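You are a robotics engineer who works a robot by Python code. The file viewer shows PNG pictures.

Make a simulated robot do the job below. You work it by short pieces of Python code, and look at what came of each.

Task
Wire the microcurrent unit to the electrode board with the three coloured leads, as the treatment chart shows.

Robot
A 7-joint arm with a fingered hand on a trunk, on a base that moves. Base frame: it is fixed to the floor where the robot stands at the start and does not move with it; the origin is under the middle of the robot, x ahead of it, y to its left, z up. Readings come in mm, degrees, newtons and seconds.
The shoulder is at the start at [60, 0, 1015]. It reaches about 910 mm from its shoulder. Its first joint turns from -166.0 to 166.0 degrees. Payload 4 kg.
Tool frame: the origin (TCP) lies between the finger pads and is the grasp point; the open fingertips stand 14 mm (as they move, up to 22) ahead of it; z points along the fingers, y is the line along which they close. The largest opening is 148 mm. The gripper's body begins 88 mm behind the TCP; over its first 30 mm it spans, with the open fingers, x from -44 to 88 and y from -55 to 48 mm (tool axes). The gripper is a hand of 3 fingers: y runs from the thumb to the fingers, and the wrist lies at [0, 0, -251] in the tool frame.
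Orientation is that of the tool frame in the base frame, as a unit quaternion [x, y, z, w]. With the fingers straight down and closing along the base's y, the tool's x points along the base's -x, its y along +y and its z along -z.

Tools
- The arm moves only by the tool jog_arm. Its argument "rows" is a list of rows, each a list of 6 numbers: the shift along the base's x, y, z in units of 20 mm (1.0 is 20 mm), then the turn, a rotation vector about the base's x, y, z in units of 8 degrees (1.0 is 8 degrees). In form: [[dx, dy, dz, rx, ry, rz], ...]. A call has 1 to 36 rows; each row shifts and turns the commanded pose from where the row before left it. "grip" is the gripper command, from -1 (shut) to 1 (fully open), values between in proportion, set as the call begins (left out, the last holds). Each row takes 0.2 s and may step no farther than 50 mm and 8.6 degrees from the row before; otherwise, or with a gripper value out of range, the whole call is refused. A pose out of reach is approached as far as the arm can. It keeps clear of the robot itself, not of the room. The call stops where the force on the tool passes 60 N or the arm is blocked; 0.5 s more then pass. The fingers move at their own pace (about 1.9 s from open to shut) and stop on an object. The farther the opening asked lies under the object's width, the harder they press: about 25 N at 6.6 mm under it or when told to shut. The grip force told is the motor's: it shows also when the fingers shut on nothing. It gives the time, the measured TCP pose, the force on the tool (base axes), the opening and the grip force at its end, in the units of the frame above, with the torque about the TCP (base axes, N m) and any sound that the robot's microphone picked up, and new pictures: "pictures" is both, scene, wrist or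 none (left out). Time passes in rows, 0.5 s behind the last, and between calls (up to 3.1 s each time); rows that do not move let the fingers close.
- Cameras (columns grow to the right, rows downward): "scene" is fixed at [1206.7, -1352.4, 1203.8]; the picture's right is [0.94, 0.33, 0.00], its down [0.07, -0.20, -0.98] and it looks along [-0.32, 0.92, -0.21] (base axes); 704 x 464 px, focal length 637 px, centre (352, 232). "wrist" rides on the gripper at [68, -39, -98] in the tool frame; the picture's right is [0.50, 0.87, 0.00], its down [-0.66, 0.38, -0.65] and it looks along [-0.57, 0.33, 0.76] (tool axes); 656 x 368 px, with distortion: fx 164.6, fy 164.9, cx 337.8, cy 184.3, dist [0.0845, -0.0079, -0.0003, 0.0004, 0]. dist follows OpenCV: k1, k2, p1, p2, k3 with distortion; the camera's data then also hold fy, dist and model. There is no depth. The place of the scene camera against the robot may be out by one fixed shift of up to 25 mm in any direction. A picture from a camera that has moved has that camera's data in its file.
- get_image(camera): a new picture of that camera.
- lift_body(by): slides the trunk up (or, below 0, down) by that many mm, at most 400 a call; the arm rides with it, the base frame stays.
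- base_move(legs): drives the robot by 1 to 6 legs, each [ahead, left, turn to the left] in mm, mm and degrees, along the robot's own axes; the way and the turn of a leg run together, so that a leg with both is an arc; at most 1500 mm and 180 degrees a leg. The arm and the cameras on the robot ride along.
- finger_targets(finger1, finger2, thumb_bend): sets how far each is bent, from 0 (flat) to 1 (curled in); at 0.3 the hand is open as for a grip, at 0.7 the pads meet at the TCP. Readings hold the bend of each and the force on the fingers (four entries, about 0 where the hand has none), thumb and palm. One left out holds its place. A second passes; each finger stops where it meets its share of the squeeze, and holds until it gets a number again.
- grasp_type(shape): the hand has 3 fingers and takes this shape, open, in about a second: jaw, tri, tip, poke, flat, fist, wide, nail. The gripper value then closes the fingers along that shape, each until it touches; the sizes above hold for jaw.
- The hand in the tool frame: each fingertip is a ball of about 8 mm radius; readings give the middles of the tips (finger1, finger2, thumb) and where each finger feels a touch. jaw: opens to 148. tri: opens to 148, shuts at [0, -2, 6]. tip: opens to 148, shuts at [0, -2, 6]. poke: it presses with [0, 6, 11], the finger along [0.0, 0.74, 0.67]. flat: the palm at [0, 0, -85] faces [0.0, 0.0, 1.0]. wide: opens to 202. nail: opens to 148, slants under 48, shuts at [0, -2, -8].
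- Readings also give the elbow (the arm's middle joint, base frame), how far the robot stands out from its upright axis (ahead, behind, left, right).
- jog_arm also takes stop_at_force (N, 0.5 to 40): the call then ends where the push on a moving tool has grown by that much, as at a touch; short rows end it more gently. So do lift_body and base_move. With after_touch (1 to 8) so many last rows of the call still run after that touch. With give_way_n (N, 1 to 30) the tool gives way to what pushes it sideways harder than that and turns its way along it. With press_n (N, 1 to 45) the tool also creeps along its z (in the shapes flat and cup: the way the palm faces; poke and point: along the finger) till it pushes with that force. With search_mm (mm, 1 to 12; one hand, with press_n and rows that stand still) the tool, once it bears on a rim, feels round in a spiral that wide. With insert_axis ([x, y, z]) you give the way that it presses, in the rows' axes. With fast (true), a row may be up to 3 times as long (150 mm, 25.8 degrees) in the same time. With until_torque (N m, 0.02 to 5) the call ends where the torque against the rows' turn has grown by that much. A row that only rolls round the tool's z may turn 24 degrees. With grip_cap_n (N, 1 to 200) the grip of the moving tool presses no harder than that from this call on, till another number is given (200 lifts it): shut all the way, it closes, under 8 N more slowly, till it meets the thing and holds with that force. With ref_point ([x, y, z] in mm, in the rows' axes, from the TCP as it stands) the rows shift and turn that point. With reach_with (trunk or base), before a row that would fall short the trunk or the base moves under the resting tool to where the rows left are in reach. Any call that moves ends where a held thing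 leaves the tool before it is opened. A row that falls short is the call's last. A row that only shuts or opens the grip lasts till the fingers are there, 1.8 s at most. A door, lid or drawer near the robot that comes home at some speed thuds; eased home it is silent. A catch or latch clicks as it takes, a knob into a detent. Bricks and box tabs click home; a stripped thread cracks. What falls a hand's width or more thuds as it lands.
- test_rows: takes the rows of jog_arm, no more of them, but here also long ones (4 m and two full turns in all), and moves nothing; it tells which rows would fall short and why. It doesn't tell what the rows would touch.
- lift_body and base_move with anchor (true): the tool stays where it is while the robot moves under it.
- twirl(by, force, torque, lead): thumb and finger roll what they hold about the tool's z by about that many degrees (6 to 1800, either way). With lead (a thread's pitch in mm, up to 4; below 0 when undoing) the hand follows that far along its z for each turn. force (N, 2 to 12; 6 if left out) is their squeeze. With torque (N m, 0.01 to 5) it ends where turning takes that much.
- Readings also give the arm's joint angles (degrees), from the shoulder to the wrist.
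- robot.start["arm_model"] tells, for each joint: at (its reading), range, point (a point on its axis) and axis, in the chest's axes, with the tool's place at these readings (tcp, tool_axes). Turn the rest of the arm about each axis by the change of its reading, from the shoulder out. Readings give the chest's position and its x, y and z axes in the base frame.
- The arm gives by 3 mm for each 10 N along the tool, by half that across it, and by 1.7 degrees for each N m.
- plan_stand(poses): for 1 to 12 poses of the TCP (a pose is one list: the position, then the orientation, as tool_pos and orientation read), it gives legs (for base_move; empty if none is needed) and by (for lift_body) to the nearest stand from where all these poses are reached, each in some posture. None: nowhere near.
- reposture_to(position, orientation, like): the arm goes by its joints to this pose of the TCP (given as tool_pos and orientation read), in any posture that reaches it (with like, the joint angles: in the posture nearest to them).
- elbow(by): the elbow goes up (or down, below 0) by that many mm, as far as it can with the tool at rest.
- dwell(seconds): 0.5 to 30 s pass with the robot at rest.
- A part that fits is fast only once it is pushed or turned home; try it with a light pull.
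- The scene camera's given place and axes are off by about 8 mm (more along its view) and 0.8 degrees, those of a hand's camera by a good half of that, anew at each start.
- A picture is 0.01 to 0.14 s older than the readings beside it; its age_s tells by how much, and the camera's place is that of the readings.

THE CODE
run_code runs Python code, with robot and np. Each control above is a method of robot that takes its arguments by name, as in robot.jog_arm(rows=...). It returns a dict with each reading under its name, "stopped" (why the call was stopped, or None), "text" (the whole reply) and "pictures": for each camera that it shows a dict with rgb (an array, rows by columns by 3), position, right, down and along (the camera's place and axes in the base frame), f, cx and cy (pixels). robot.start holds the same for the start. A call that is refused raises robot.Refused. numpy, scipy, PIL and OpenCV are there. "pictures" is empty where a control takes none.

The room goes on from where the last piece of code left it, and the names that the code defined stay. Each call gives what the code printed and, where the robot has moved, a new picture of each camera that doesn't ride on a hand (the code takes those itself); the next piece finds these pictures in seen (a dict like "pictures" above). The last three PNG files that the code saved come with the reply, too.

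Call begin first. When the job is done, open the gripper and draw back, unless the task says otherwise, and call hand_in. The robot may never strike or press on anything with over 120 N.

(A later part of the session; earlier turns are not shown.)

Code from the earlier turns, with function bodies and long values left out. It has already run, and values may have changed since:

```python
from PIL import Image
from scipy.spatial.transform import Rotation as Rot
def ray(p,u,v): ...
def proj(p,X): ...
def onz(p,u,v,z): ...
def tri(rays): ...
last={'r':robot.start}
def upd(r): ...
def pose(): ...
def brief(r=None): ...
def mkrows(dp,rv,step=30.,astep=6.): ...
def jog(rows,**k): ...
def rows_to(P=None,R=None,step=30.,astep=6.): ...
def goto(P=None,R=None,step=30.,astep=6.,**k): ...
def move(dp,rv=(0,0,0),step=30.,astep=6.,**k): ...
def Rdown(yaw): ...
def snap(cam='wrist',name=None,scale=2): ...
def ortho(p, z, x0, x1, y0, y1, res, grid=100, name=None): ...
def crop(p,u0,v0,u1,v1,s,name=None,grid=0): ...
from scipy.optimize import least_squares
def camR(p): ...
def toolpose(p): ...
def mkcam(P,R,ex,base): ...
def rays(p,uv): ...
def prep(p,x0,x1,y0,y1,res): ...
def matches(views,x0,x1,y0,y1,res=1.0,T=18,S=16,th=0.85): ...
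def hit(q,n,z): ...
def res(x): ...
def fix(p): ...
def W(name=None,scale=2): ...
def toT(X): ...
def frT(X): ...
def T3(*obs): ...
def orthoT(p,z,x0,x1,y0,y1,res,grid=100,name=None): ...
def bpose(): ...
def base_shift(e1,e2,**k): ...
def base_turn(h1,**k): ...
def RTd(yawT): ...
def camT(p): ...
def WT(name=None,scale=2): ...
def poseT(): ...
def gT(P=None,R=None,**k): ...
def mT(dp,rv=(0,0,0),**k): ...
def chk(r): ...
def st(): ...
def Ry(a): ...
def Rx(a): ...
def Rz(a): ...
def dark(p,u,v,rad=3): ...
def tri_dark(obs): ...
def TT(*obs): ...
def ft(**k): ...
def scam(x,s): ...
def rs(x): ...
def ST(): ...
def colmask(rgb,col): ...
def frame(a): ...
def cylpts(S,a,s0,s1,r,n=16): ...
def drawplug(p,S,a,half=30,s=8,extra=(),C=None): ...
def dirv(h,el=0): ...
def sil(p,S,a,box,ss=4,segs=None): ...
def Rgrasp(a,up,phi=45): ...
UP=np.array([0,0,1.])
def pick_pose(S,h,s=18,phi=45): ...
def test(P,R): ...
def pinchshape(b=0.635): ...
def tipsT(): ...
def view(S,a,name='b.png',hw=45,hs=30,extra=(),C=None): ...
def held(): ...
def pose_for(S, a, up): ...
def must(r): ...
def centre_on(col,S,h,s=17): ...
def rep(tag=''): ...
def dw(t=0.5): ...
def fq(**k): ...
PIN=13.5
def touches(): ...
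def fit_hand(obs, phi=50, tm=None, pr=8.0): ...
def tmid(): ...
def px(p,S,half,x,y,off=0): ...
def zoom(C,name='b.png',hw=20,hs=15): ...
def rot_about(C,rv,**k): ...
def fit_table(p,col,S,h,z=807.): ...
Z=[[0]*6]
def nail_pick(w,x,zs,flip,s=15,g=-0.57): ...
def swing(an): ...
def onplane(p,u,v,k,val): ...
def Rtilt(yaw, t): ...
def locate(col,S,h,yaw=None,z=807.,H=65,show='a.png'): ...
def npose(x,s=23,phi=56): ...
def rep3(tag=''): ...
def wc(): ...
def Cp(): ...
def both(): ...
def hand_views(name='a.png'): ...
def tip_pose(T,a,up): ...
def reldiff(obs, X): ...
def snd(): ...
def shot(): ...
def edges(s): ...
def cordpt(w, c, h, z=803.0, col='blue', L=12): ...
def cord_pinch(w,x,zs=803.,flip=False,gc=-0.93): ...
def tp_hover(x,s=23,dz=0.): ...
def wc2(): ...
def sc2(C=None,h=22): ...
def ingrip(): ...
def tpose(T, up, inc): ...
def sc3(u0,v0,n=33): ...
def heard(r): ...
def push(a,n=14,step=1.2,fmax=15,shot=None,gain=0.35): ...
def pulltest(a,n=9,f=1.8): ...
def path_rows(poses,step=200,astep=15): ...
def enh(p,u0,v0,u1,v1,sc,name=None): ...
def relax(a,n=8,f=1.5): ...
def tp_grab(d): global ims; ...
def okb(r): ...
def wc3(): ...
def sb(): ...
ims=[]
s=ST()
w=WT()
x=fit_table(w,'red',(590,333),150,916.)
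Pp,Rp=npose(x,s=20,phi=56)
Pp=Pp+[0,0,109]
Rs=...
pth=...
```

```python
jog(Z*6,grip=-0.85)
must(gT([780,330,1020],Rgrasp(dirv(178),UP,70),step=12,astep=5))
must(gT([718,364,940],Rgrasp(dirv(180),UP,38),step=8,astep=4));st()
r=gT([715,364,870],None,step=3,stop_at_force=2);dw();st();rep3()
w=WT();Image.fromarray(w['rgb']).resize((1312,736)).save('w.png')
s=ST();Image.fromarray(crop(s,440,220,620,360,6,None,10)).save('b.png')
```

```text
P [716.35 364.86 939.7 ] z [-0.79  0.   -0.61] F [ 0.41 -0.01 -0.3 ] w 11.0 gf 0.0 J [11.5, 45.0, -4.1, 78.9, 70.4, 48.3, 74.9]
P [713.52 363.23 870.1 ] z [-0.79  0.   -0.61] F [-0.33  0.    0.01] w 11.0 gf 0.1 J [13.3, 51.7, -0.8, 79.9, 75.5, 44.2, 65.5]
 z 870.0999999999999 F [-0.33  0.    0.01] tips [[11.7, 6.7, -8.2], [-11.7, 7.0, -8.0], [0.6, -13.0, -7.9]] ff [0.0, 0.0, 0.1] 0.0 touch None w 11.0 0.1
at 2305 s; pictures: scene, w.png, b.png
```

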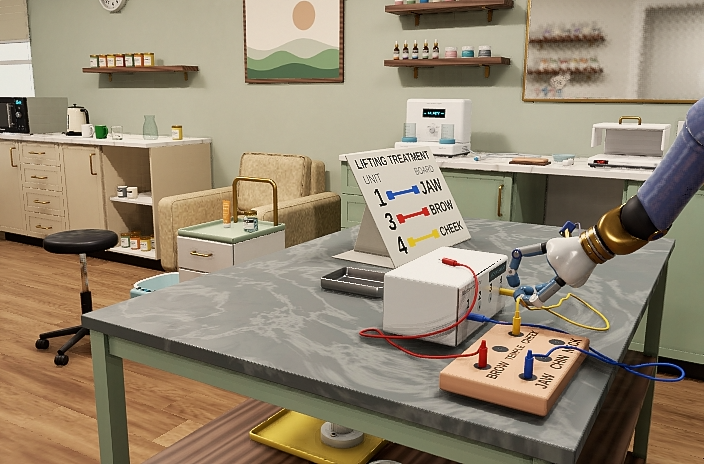

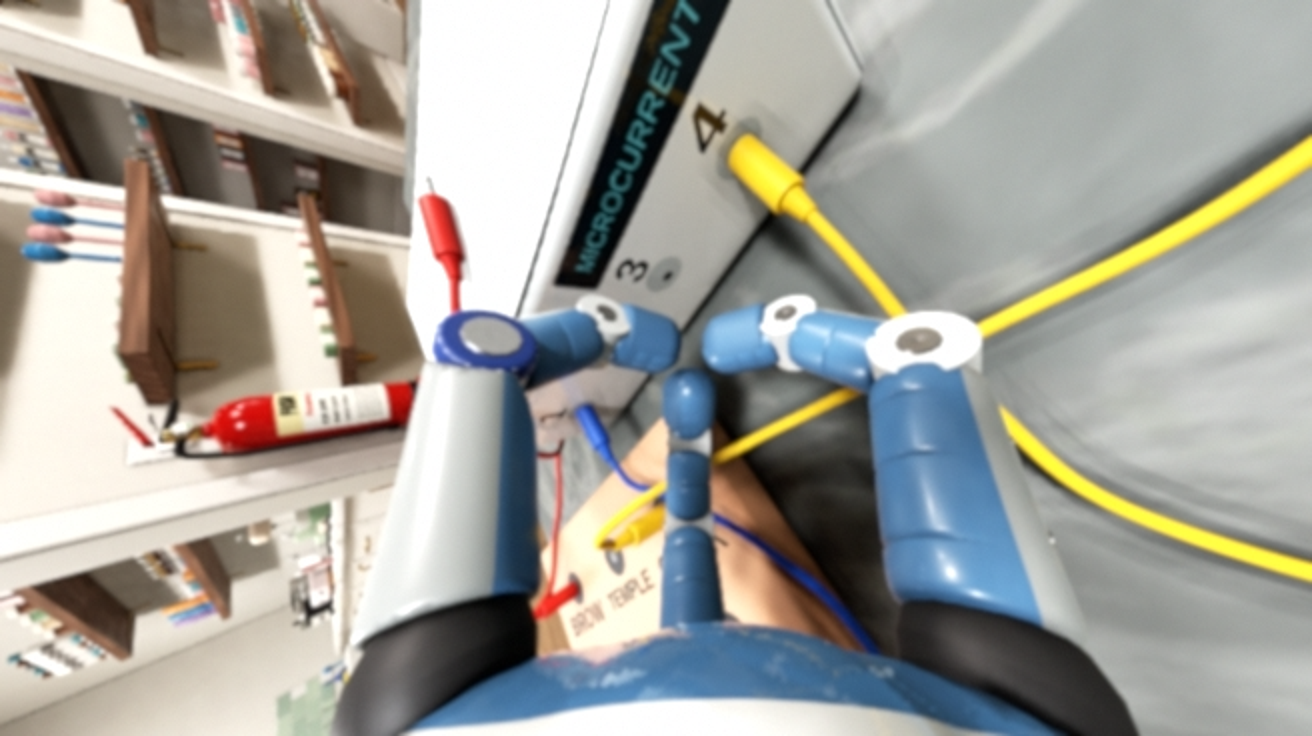

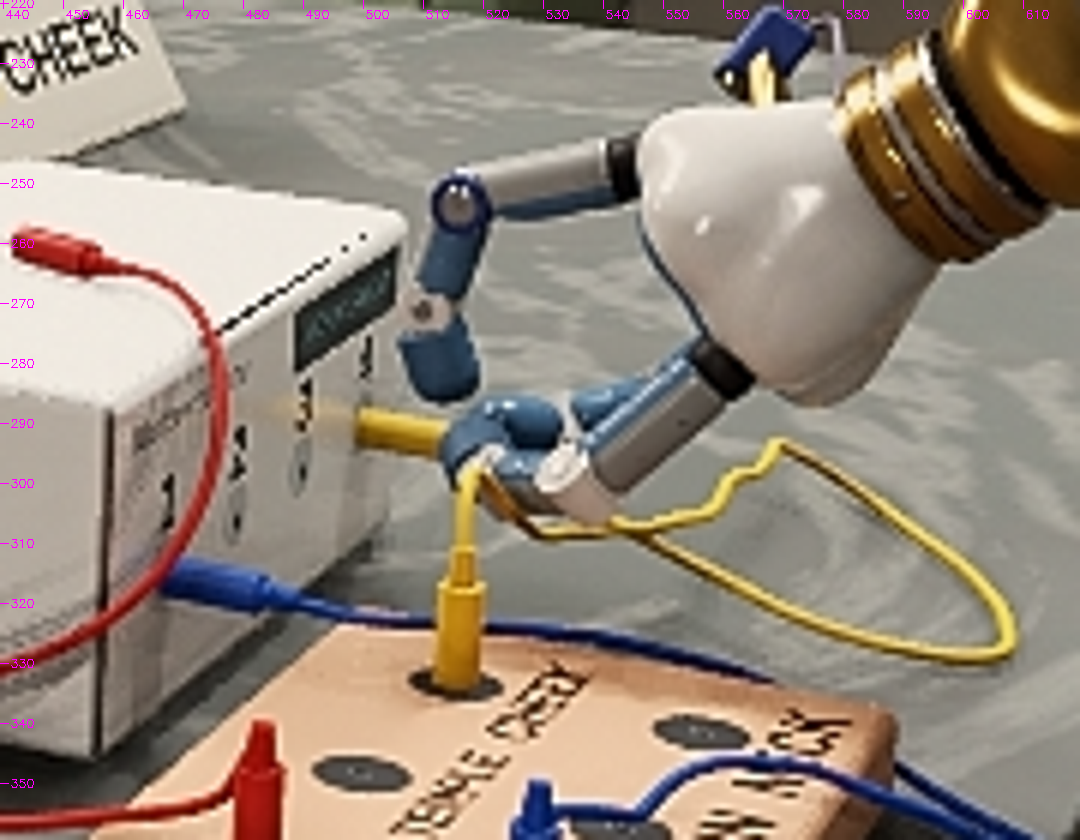

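```python
w1=w;sims=[]
r=gT([712,364,848],None,step=2,stop_at_force=2);dw();st();rep3()
w2=WT();s=ST();sims.append(crop(s,470,250,590,350,6,None,10))
r=gT([693,364,848],None,step=2,stop_at_force=2);dw();st();rep3()
w3=WT();Image.fromarray(w3['rgb']).resize((1312,736)).save('w.png')
s=ST();sims.append(crop(s,470,250,590,350,6,None,10))
Image.fromarray(np.hstack(sims)).save('b.png')
Image.fromarray(np.hstack([crop(ww,312,120,362,170,9,None,5) for ww in (w1,w2,w3)])).save('a.png')
```

```text
P [712.01 365.06 849.2 ] z [-0.79  0.   -0.61] F [ 0.26 -0.01  0.03] w 10.6 gf 0.1 J [13.7, 54.3, 0.1, 79.2, 76.9, 43.2, 63.0]
 z 849.1999999999999 F [ 0.26 -0.01  0.03] tips [[11.7, 6.7, -8.2], [-11.7, 7.0, -8.0], [0.6, -13.0, -7.9]] ff [0.0, 0.0, 0.0] 0.0 touch None w 10.6 0.1
P [693.16 363.3  847.6 ] z [-0.79  0.   -0.61] F [ 0.26 -0.21  0.46] w 10.9 gf 0.0 J [12.0, 55.8, 0.0, 76.3, 76.2, 42.5, 65.5]
 z 847.5999999999999 F [ 0.26 -0.21  0.46] tips [[11.7, 6.7, -8.2], [-12.5, 5.9, -8.6], [0.6, -13.0, -7.9]] ff [0.0, 0.0, 0.1] 0.0 touch None w 10.9 0.0
at 2311 s; pictures: scene, w.png, b.png, a.png
```

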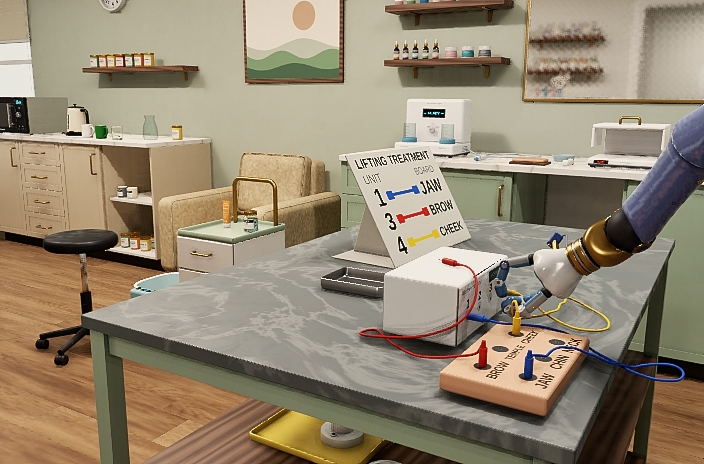

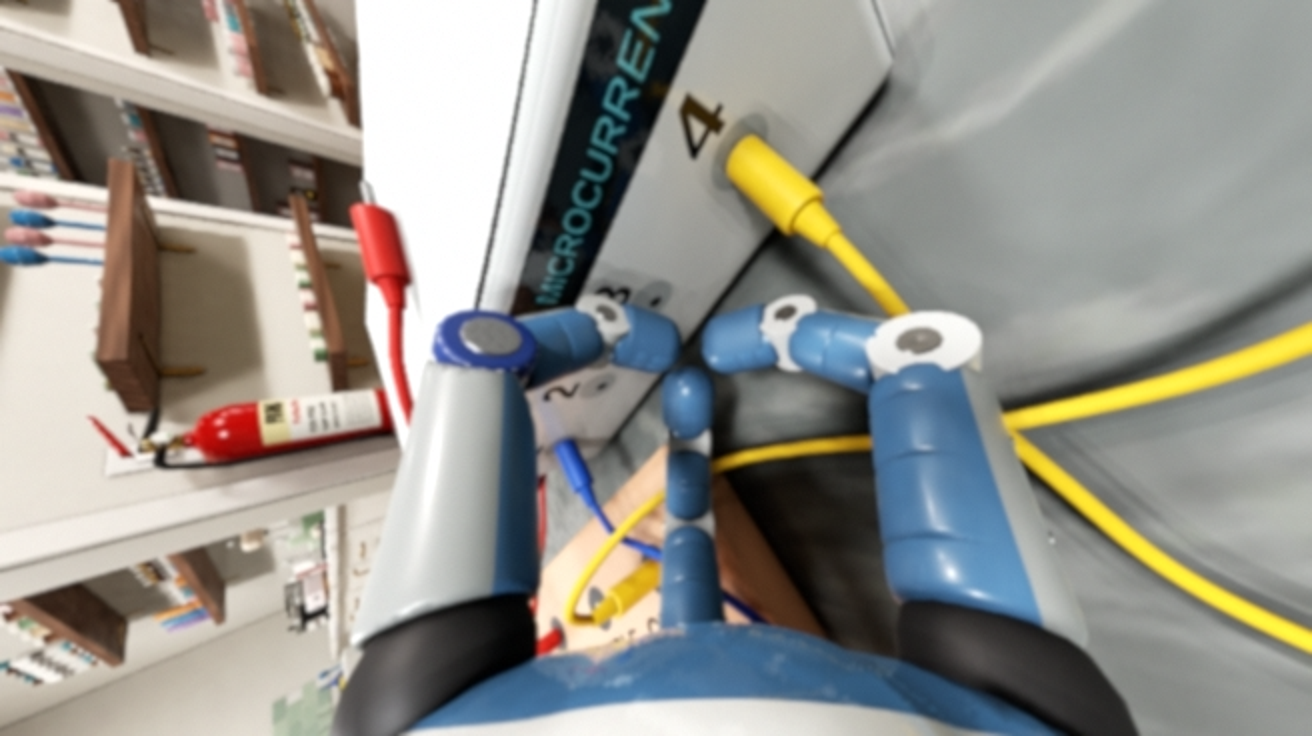

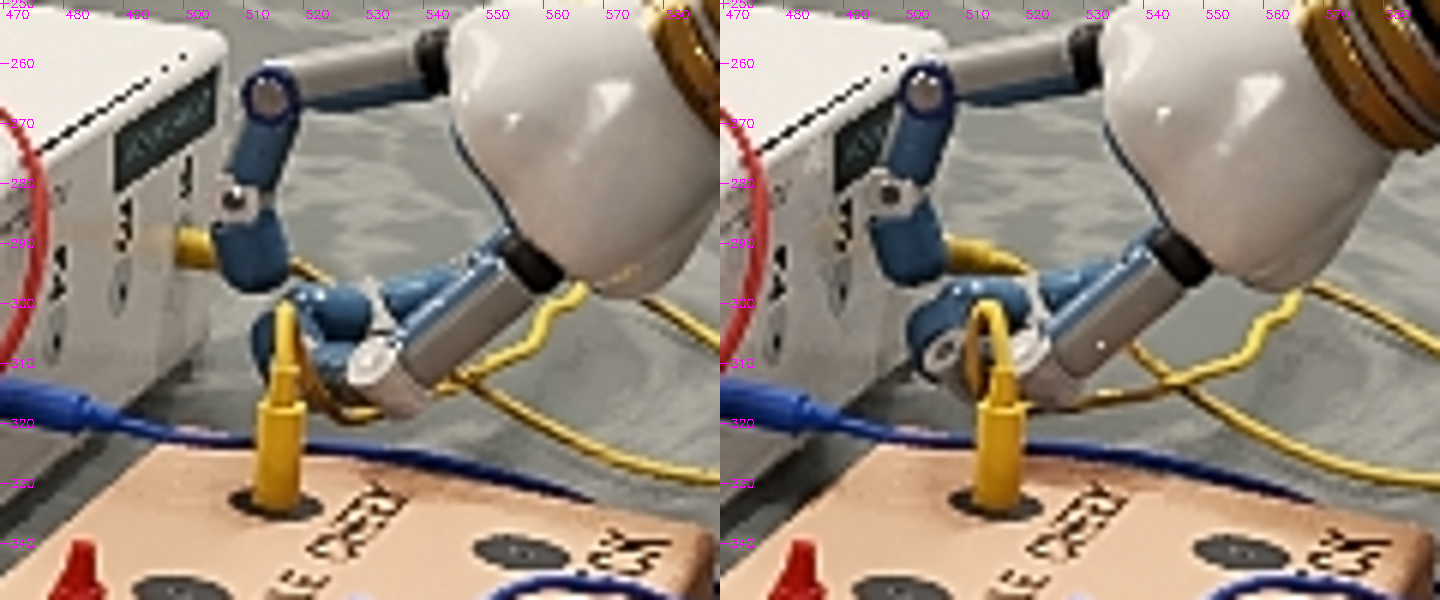

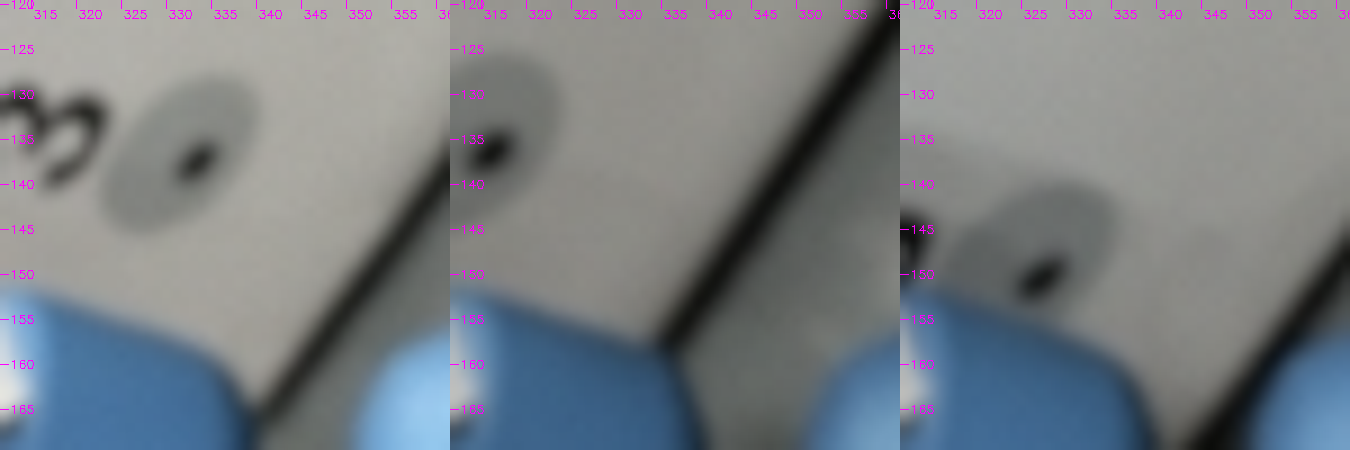

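```python
obs=[(w1,(333.4,137.6)),(w2,(316.2,136.4)),(w3,(327.3,150.4)),(s,(489.9,298.2))]
sol=least_squares(lambda X:np.concatenate([proj(c,X)-uv for c,uv in obs]),[668,364,848.]);H3=sol.x;print(H3,sol.fun)
must(gT([713,364,850],None,step=3));r=gT([716,364,945],None,step=4,stop_at_force=2.5);st()
s=ST();Image.fromarray(crop(s,440,220,620,360,6,None,10)).save('c.png')
must(gT([680,335,990],Rgrasp(dirv(165),UP,50),step=8,astep=4))
w,d=tp_hover(x,s=20,dz=109.)
```

```text
[668.02 363.71 847.79] [-0.07 -0.8  -0.08  0.13  0.03  0.52  0.11  0.28]
P [715.24 363.8  946.6 ] z [-0.79  0.01 -0.61] F [-0.37 -0.18  0.4 ] w 11.0 gf 0.0 J [11.9, 44.4, -3.2, 78.6, 69.1, 48.1, 76.2]
P [600.27 326.08 929.4 ] z [-0.52  0.21 -0.83] F [-0.14  0.12 -0.07] w 24.6 gf 0.0 J [-17.7, 54.7, -26.1, 56.3, 43.3, 44.2, 141.8]
d [ -1.45  -0.07 -17.09]
at 2329 s; pictures: scene, c.png, b.png
```

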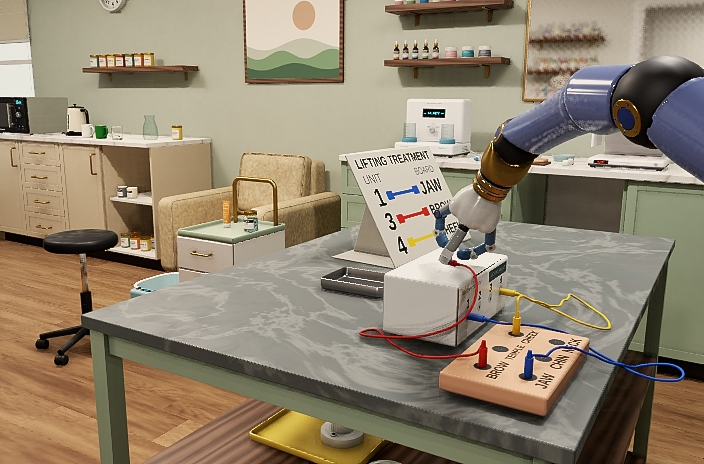

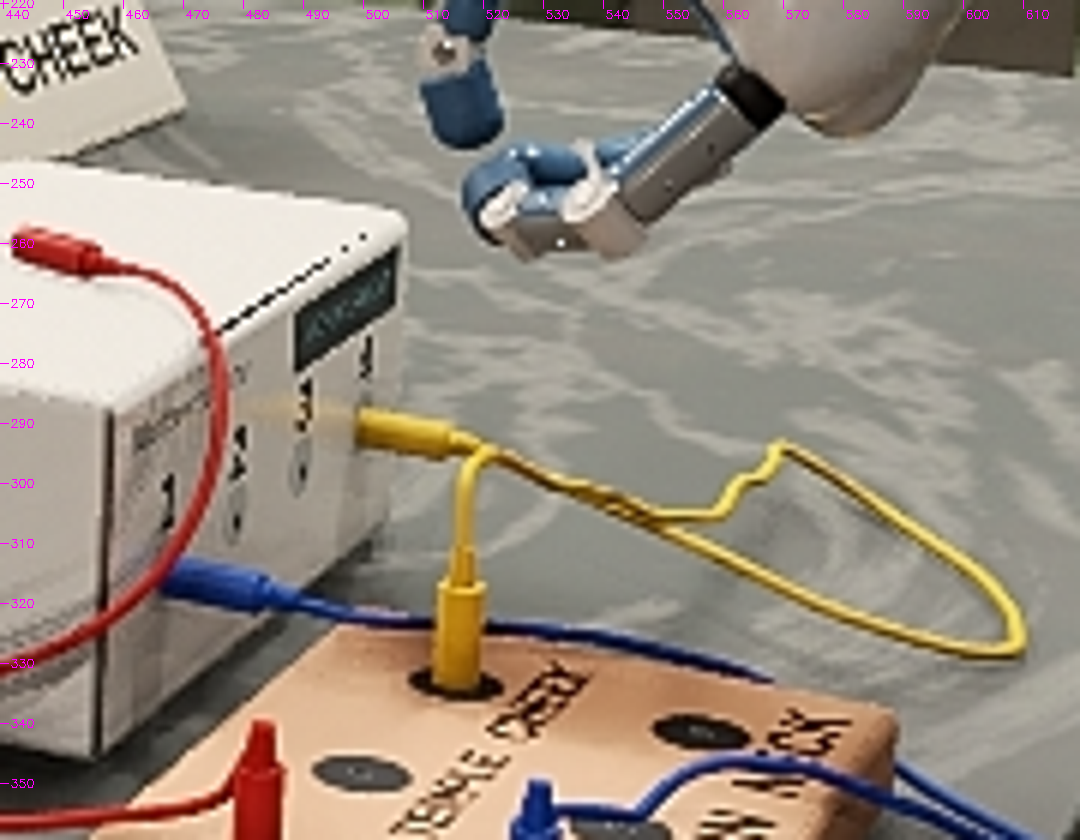

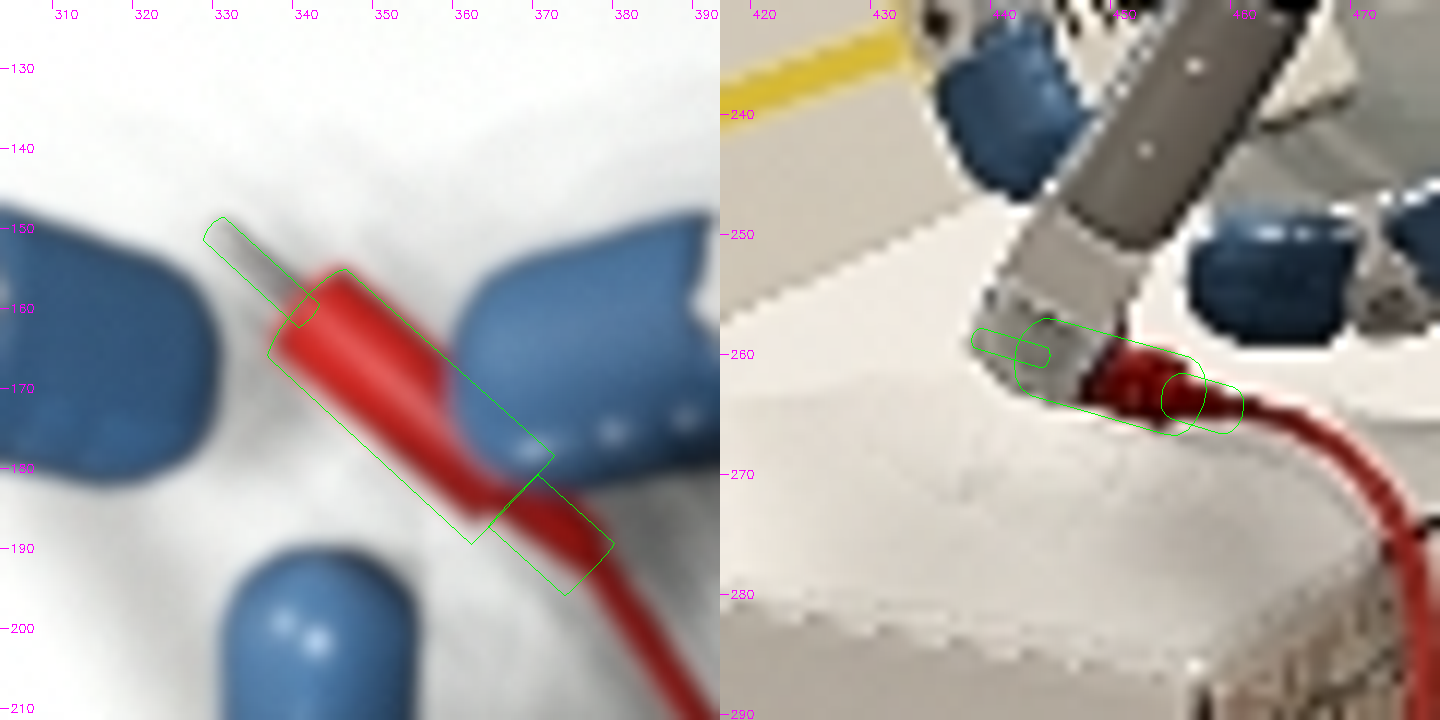

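```python
tp_grab([d[0]-0.4,d[1]+0.7])
assert last['r']['grip_width']>9
must(gT([660,350,945],Rgrasp(dirv(172),UP,44),step=5,astep=2));
must(gT([716,364,935],Rgrasp(dirv(180),UP,36),step=5,astep=2));dw(0.5);rep3()
w,s=hand_views('b.png')
```

```text
! stopped in row 16: the force on the tool changed by as much as was asked; the commanded pose now lies on the row's line, as far along as the tool got
touch z 918.3999999999999 F [ 0.12 -0.08  1.5 ] tips [[16.7, 9.5, -7.9], [-16.4, 10.1, -7.8], [-0.4, -20.3, -9.0]] ff [1.1, 1.0, 0.0] 0.0 touch [[36.4, 25.0, -7.3], [-35.8, 25.1, -7.2], None] w 23.7 0.0
press z 916.9999999999999 F [ 0.24 -0.23  1.9 ] tips [[13.5, 8.1, -8.1], [-14.6, 8.0, -7.5], [-0.1, -16.1, -8.0]] ff [1.4, 1.3, 0.0] 0.0 touch [[31.9, 22.9, -6.9], [-32.6, 23.4, -7.5], None] w 16.0 0.0
-0.86 z 916.0999999999999 F [ 0.15 -0.15  1.6 ] tips [[12.2, 5.0, -10.2], [-12.3, 5.3, -8.0], [-0.7, -11.2, -10.9]] ff [5.5, 5.8, 0.0] 2.4 touch [[4.5, 7.2, -5.3], [-4.6, 6.1, -5.0], [-0.2, -4.9, -3.9]] w 13.1 8.4
-0.93 z 916.2999999999998 F [-0.05 -0.12  1.02] tips [[12.2, 4.8, -8.6], [-12.3, 5.3, -8.0], [-0.7, -11.2, -10.9]] ff [6.2, 6.1, 0.0] 3.1 touch [[5.3, 7.2, -5.0], [-5.4, 7.1, -5.3], [0.4, -5.0, -4.1]] w 12.9 8.1
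lift z 931.5999999999999 F [ 0.97 -0.71  0.9 ] tips [[12.5, 6.3, -9.3], [-12.8, 6.3, -9.3], [0.5, -11.8, -10.3]] ff [7.2, 7.1, 0.1] 1.1 touch [[4.4, 7.1, -5.3], [-4.9, 6.4, -5.4], [0.3, -6.6, -2.9]] w 12.3 8.1
11 z 931.3999999999999 F [-0.27  0.18 -0.16] tips [[12.6, 5.6, -9.6], [-12.8, 6.3, -9.3], [-0.3, -11.0, -10.3]] ff [10.7, 10.3, 0.0] 2.4 touch [[4.7, 7.1, -5.4], [-5.0, 6.9, -5.1], [-0.1, -6.0, -3.7]] w 11.6 10.9
up z 946.0999999999999 F [-0.12  0.59 -0.6 ] tips [[11.0, 6.5, -9.0], [-12.8, 6.3, -9.3], [-0.3, -11.0, -10.3]] ff [10.7, 10.9, 0.0] 1.8 touch [[5.1, 7.3, -4.7], [-5.3, 6.8, -4.9], [-0.4, -6.1, -3.9]] w 11.6 11.2
 z 933.5999999999999 F [-0.32 -0.07 -0.05] tips [[10.7, 7.2, -8.9], [-12.0, 5.2, -9.2], [-0.3, -11.0, -10.3]] ff [11.0, 11.2, 0.0] 1.4 touch [[4.5, 8.3, -5.0], [-6.0, 7.5, -4.9], [-0.2, -7.2, -4.0]] w 11.2 10.7
at 2350 s; pictures: scene, a.png, b.png
```

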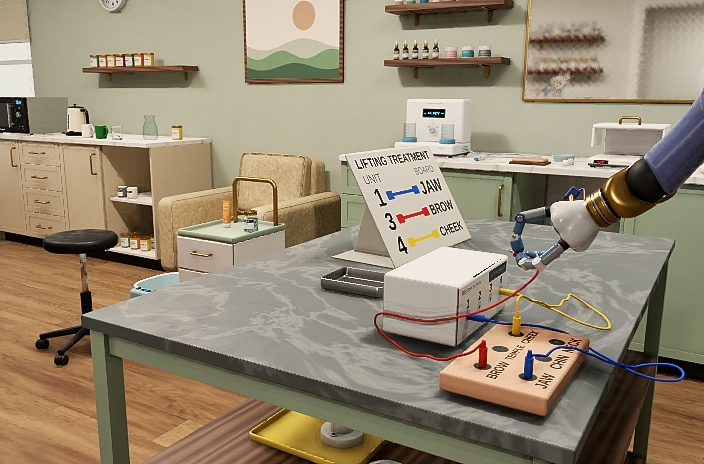

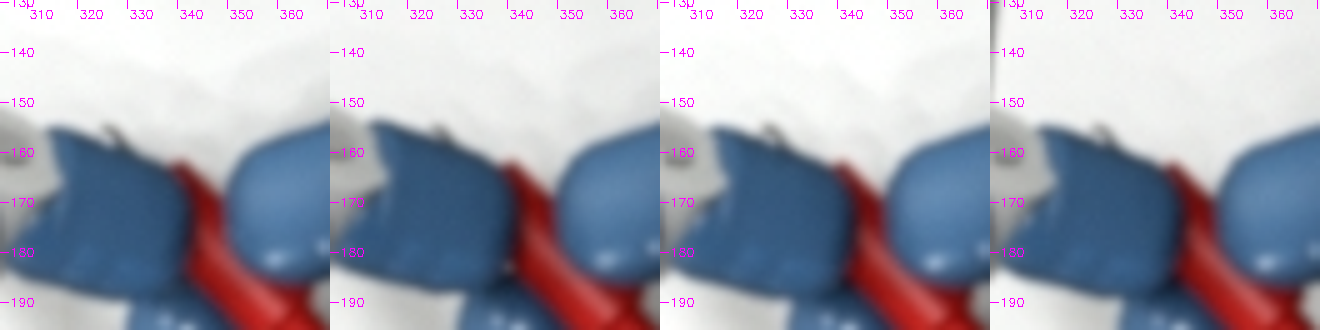

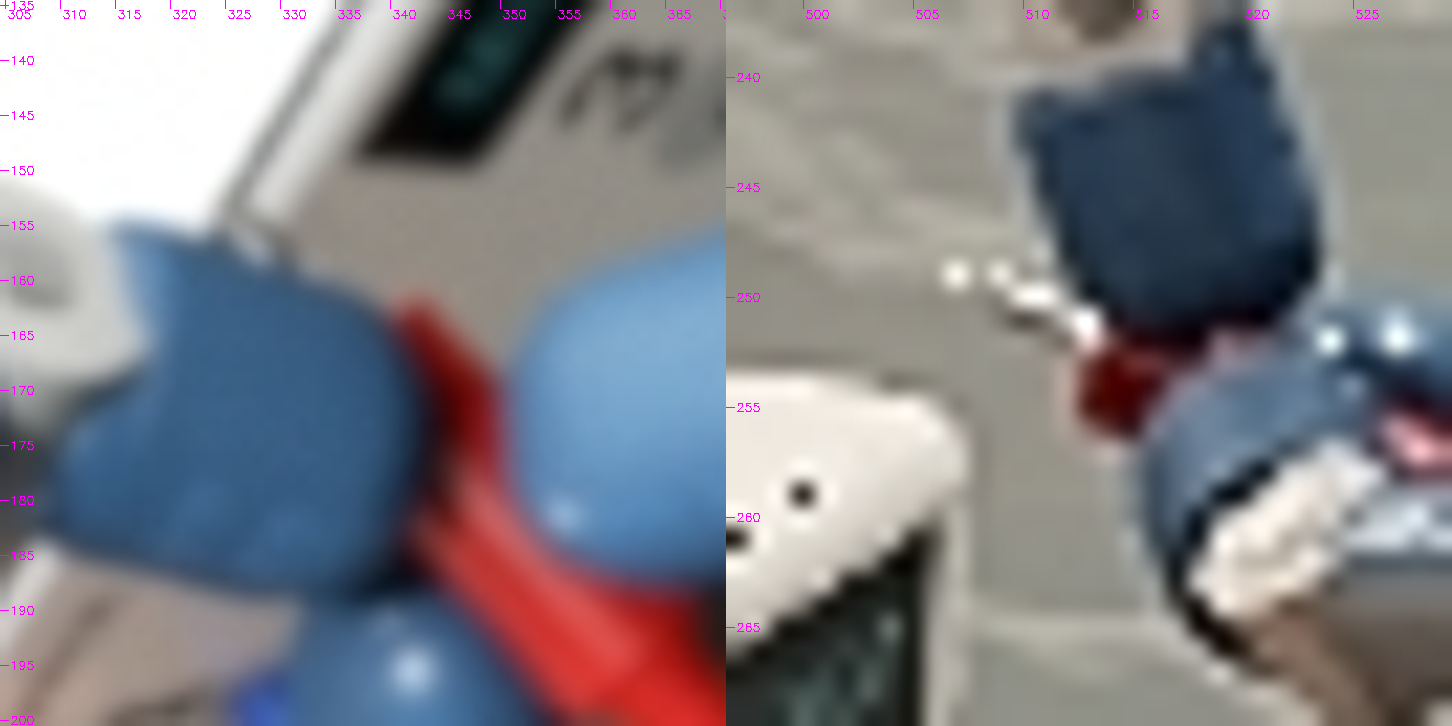

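```python
St,at=fit_hand([(w,w,-PIN,326.3,155.3),(s,w,-PIN,506.8,248.8),(s,w,0,514.0,252.6),(w,w,28,361,194.5)],phi=46,tm=np.array([-0.6,6,-7.5]))
ingrip();S_,a_=held();print(S_,a_,S_+a_*PIN,St+at*PIN)
Image.fromarray(np.hstack([drawplug(w,S_,a_,36,10),drawplug(s,S_,a_,18,20)])).save('b.png')
# thumb knuckle from the two views
for name,uw,us in (('DIP',(303.5,157.5),None),):
    pass
sol=least_squares(lambda X:np.r_[proj(w3,X)-(303.5,157.5),proj(ST() if False else s,X)[:0],(w3['R'].inv().apply(X-w3['P']))[0]-7],[685,370,880.]);print('DIP cap tool',w3['R'].inv().apply(sol.x-w3['P']),sol.x)
```

```text
S [ 0.19 -6.98  3.85] phi,yaw [49.3   1.61] sd [0.49 0.38 0.57 1.91 1.47] rms 1.03 shift [-0.49  0.17  1.31]
s 18.8 up 0.1 side 11.1 r 11.1
s 18.1 up 2.3 side -11.6 r 11.8
s 6.2 up 13.3 side 0.1 r 13.3
[706.91 364.36 936.96] [-0.97  0.03  0.23] [693.76 364.7  940.02] [  0.57 -17.22  12.65]
DIP cap tool [  7.   -32.88 -13.31] [683.86 370.63 882.53]
at 2350 s; pictures: b.png
```

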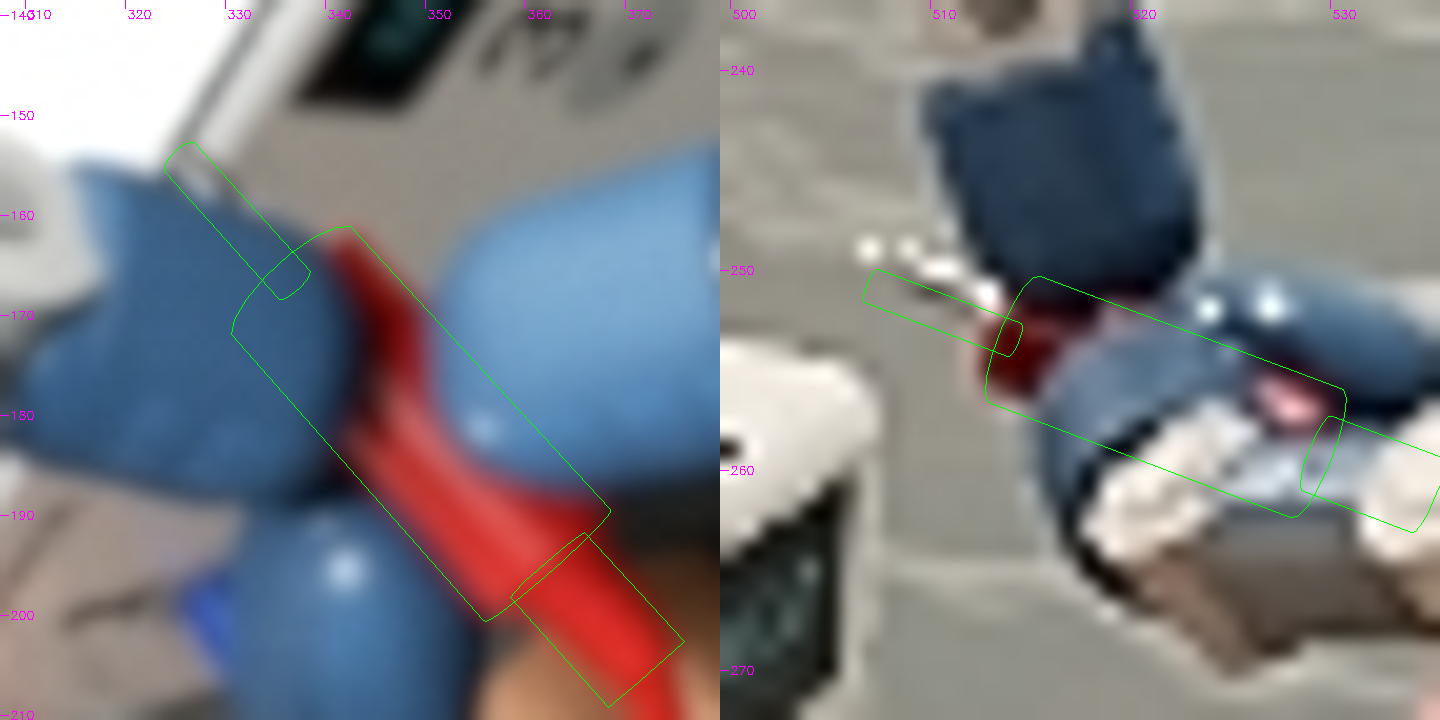

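```python
tipT=St+at*PIN
R3=Rot.from_rotvec([0,0,0])*Rgrasp(dirv(181.5),UP,30)
R3=Rot.from_rotvec(np.radians([-3,0,0]))*R3;print('x axis',R3.apply([1,0,0]),'plug',R3.apply(at))
P3=H3+[12,0,0]-R3.apply(tipT);print(P3)
must(gT([P3[0]+8,P3[1],900],R3,step=4,astep=1.5))
r=gT(P3+[3,0,0],None,step=3,stop_at_force=2);dw(0.5);rep3();st()
w,s=zoom(H3+[8,0,0],'a.png',20,15)
Image.fromarray(crop(s,440,240,600,360,7,None,10)).save('b.png')
```

```text
x axis [-0.03  1.   -0.05] plug [-0.94  0.02  0.33]
[699.59 363.2  839.22]
   ! stopped in row 22: the force on the tool changed by as much as was asked; the commanded pose now lies on the row's line, as far along as the tool got
 z 841.4999999999999 F [ 0.02 -0.12  1.22] tips [[10.7, 4.0, -7.8], [-11.9, 2.3, -7.8], [0.0, -5.3, -12.8]] ff [10.7, 10.8, 0.0] 5.7 touch [[5.2, 4.3, -4.1], [-6.1, 3.3, -4.2], [-0.4, -1.3, -7.6]] w 5.7 11.5
P [701.71 362.05 841.5 ] z [-0.86 -0.04 -0.51] F [ 0.02 -0.12  1.22] w 5.7 gf 11.5 J [21.0, 59.4, 10.2, 77.0, 77.9, 44.3, 58.0]
   > touch: [[5.2, 4.3, -4.1], [-6.1, 3.3, -4.2], [-0.4, -1.3, -7.6]]
at 2360 s; pictures: scene, a.png, b.png
```

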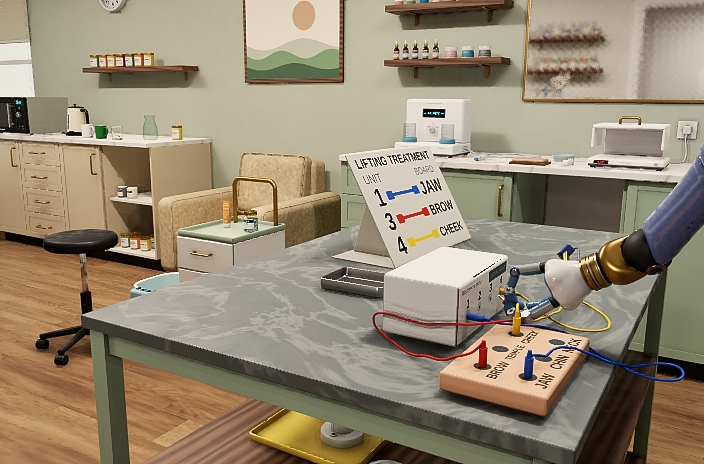

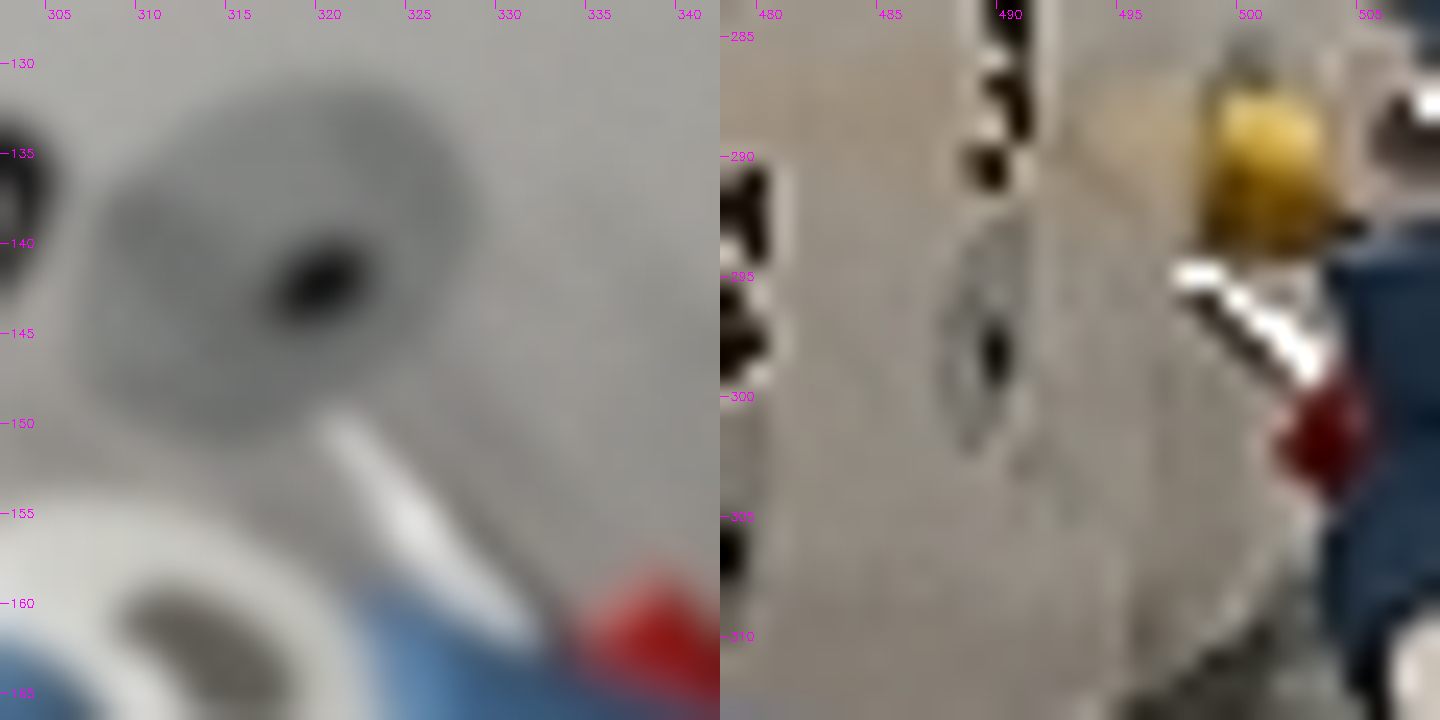

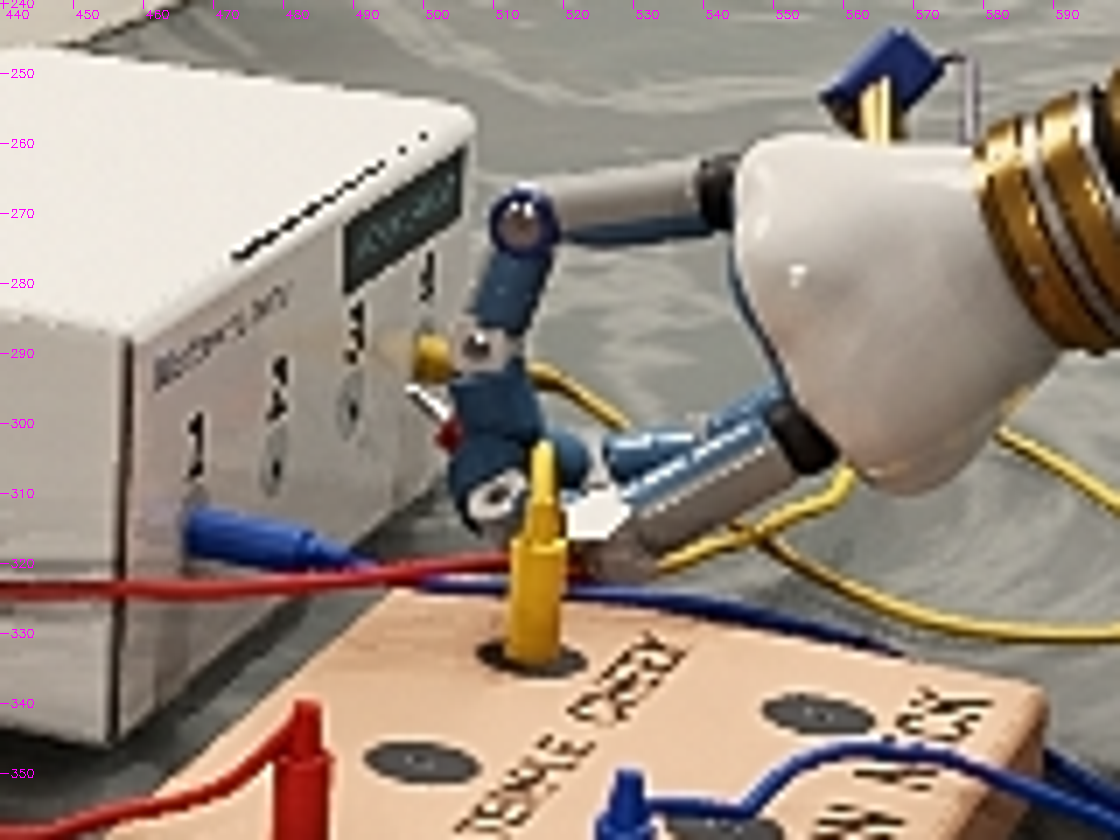

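```python
St,at=fit_hand([(w,w,-PIN,321.3,149.8),(s,w,-PIN,497.8,295.1),(s,w,0,504.3,299.8),(w,w,-4,330.2,160.0)],phi=54,tm=np.array([-0.6,3.6,-6.8]))
ingrip();tipT=St+at*PIN;print(tipT,held())
D=reldiff([(w,(321.3,149.8),(320.3,142.1)),(s,(497.8,295.1),(489.9,298.2))],H3+[13,0,7])
P,R=poseT();tip=P+R.apply(tipT);print(tip,tip+D)
R3=Rot.from_rotvec(np.radians([-3,0,0]))*Rgrasp(dirv(181.5),UP,39)
fw=lambda Rr,v:-Rr.apply(v)[0]
print('tip fwd',fw(R3,tipT),'knuckle',fw(R3,[0,-27.5,-13])+8.5,'plug',R3.apply(at),'TCP',tip+D+[6,0,0]-R3.apply(tipT))
```

```text
S [  1.89 -10.58   3.18] phi,yaw [55.31  7.07] sd [0.49 0.35 0.66 2.26 2.15] rms 0.61 shift [-0.82  0.02  0.87]
s 17.0 up -1.2 side 10.9 r 11.0
s 18.4 up 3.7 side -11.1 r 11.7
s 13.6 up 10.0 side 1.6 r 10.1
[  3.56 -21.6   10.81] (array([693.56, 364.16, 848.91]), array([-0.9 ,  0.13,  0.41]))
tip [682.04 366.3  854.84] D [-13.55  -3.17  -6.93] res [-0.06 -0.04  0.03  0.02  0.1   0.15 -0.04 -0.06]
[681.37 365.87 854.45] [667.82 362.7  847.52]
tip fwd 22.077537253682365 knuckle 15.700944825116704 plug [-0.96  0.11  0.27] TCP [695.9 359.2 837.7]
at 2360 s; pictures: none, as the robot has not moved
```

```python
R3=Rot.from_rotvec(np.radians([-3,0,0]))*Rgrasp(dirv(186),UP,39)
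T1=tip+D+[10,0,5];must(gT(T1-R3.apply(tipT),R3,step=1.5,astep=1.2));dw(0.5);rep3()
P,R=poseT();r=mT(tip+D+[4.5,0,-0.3]-(P+R.apply(tipT)),step=1,stop_at_force=2);dw(0.5);rep3();P,R=poseT();print(P,P+R.apply(tipT))
w,s=zoom(H3+[4,0,0],'a.png',15,12)
Image.fromarray(crop(s,440,240,600,360,7,None,10)).save('b.png')
```

```text
z 841.9999999999999 F [ 0.18 -0.22  0.47] tips [[10.7, 4.0, -7.8], [-11.9, 2.3, -7.8], [0.0, -5.3, -12.8]] ff [10.8, 10.7, 0.0] 5.4 touch [[4.9, 3.4, -4.1], [-6.1, 3.1, -4.5], [0.1, -1.5, -7.9]] w 5.7 11.1
 z 837.6999999999999 F [ 0.07 -0.38  0.22] tips [[10.7, 4.0, -7.8], [-11.9, 2.3, -7.8], [0.0, -5.3, -12.8]] ff [10.7, 10.6, 0.1] 5.2 touch [[5.1, 3.6, -3.5], [-6.4, 3.1, -4.8], [0.2, -0.6, -7.4]] w 5.7 11.1
[695.11 360.85 837.7 ] [672.91 362.61 847.7 ]
at 2365 s; pictures: scene, a.png, b.png
```

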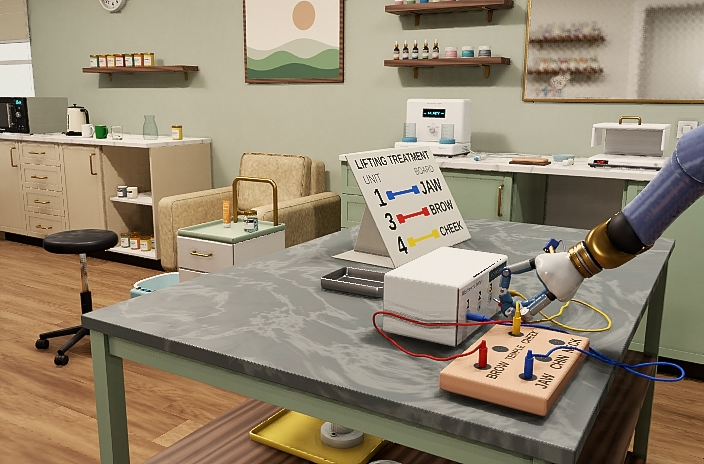

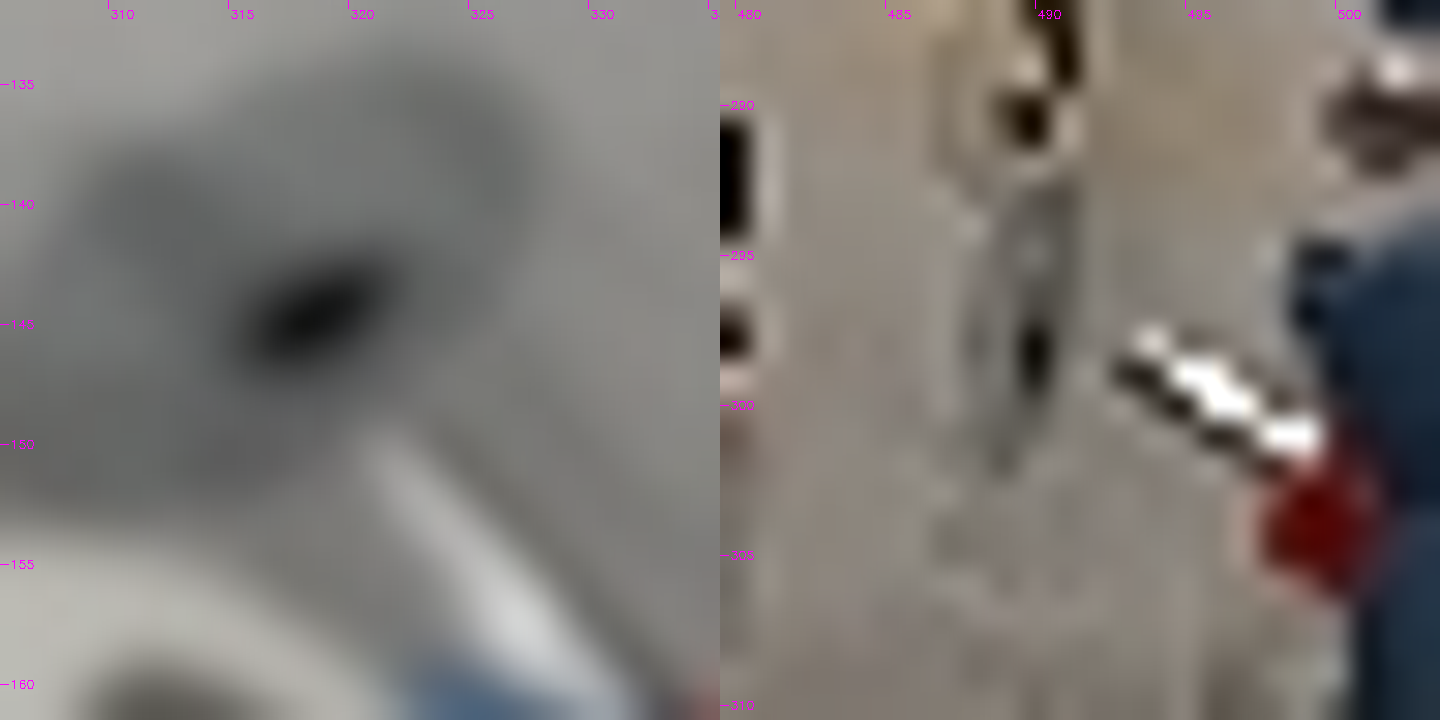

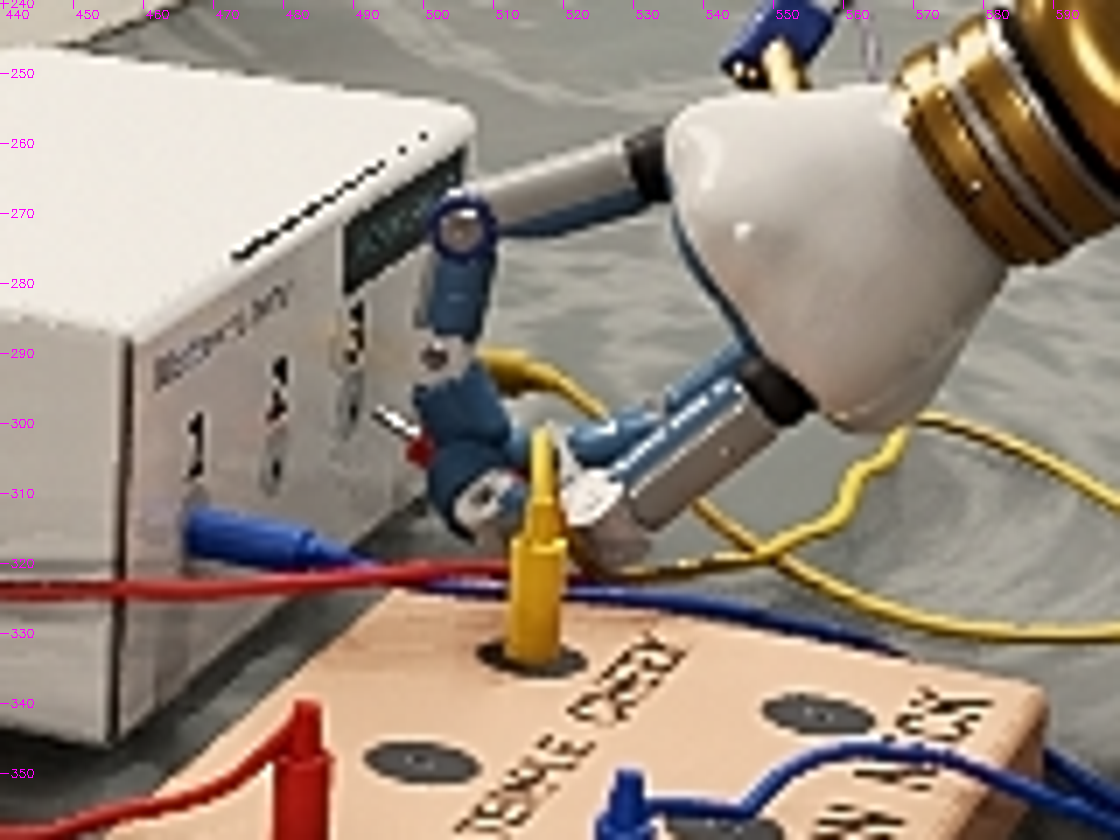

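```python
D=reldiff([(w,(321.9,149.6),(318.6,144.5)),(s,(493.2,298.1),(489.95,298.2))],H3+[5,0,0])
P0=poseT()[0]
must(mT([-2,D[1],D[2]],step=0.7));dw(0.5);print(poseT()[0]-P0)
r=mT([-10,0,0],step=0.7,stop_at_force=2.5);dw(0.5);rep3();print(poseT()[0]-P0)
w,s=zoom(H3+[4,0,0],'a.png',15,12)
```

```text
tip [674.22 364.34 848.89] D [-5.8  -0.92 -0.86] res [-0.02 -0.01 -0.   -0.    0.04  0.05  0.    0.  ]
[-0.67 -1.68 -2.5 ]
   ! stopped in row 11: the force on the tool changed by as much as was asked; the commanded pose now lies on the row's line, as far along as the tool got
 z 836.5999999999999 F [ 1.44 -0.39  0.85] tips [[10.7, 4.0, -7.8], [-11.9, 2.3, -7.8], [0.0, -5.3, -12.8]] ff [11.2, 10.7, 0.1] 6.5 touch [[4.8, 4.2, -4.1], [-4.6, 3.5, -2.6], [0.1, -1.5, -8.1]] w 4.9 10.9
[-8.78 -1.97 -1.1 ]
at 2370 s; pictures: scene, a.png
```

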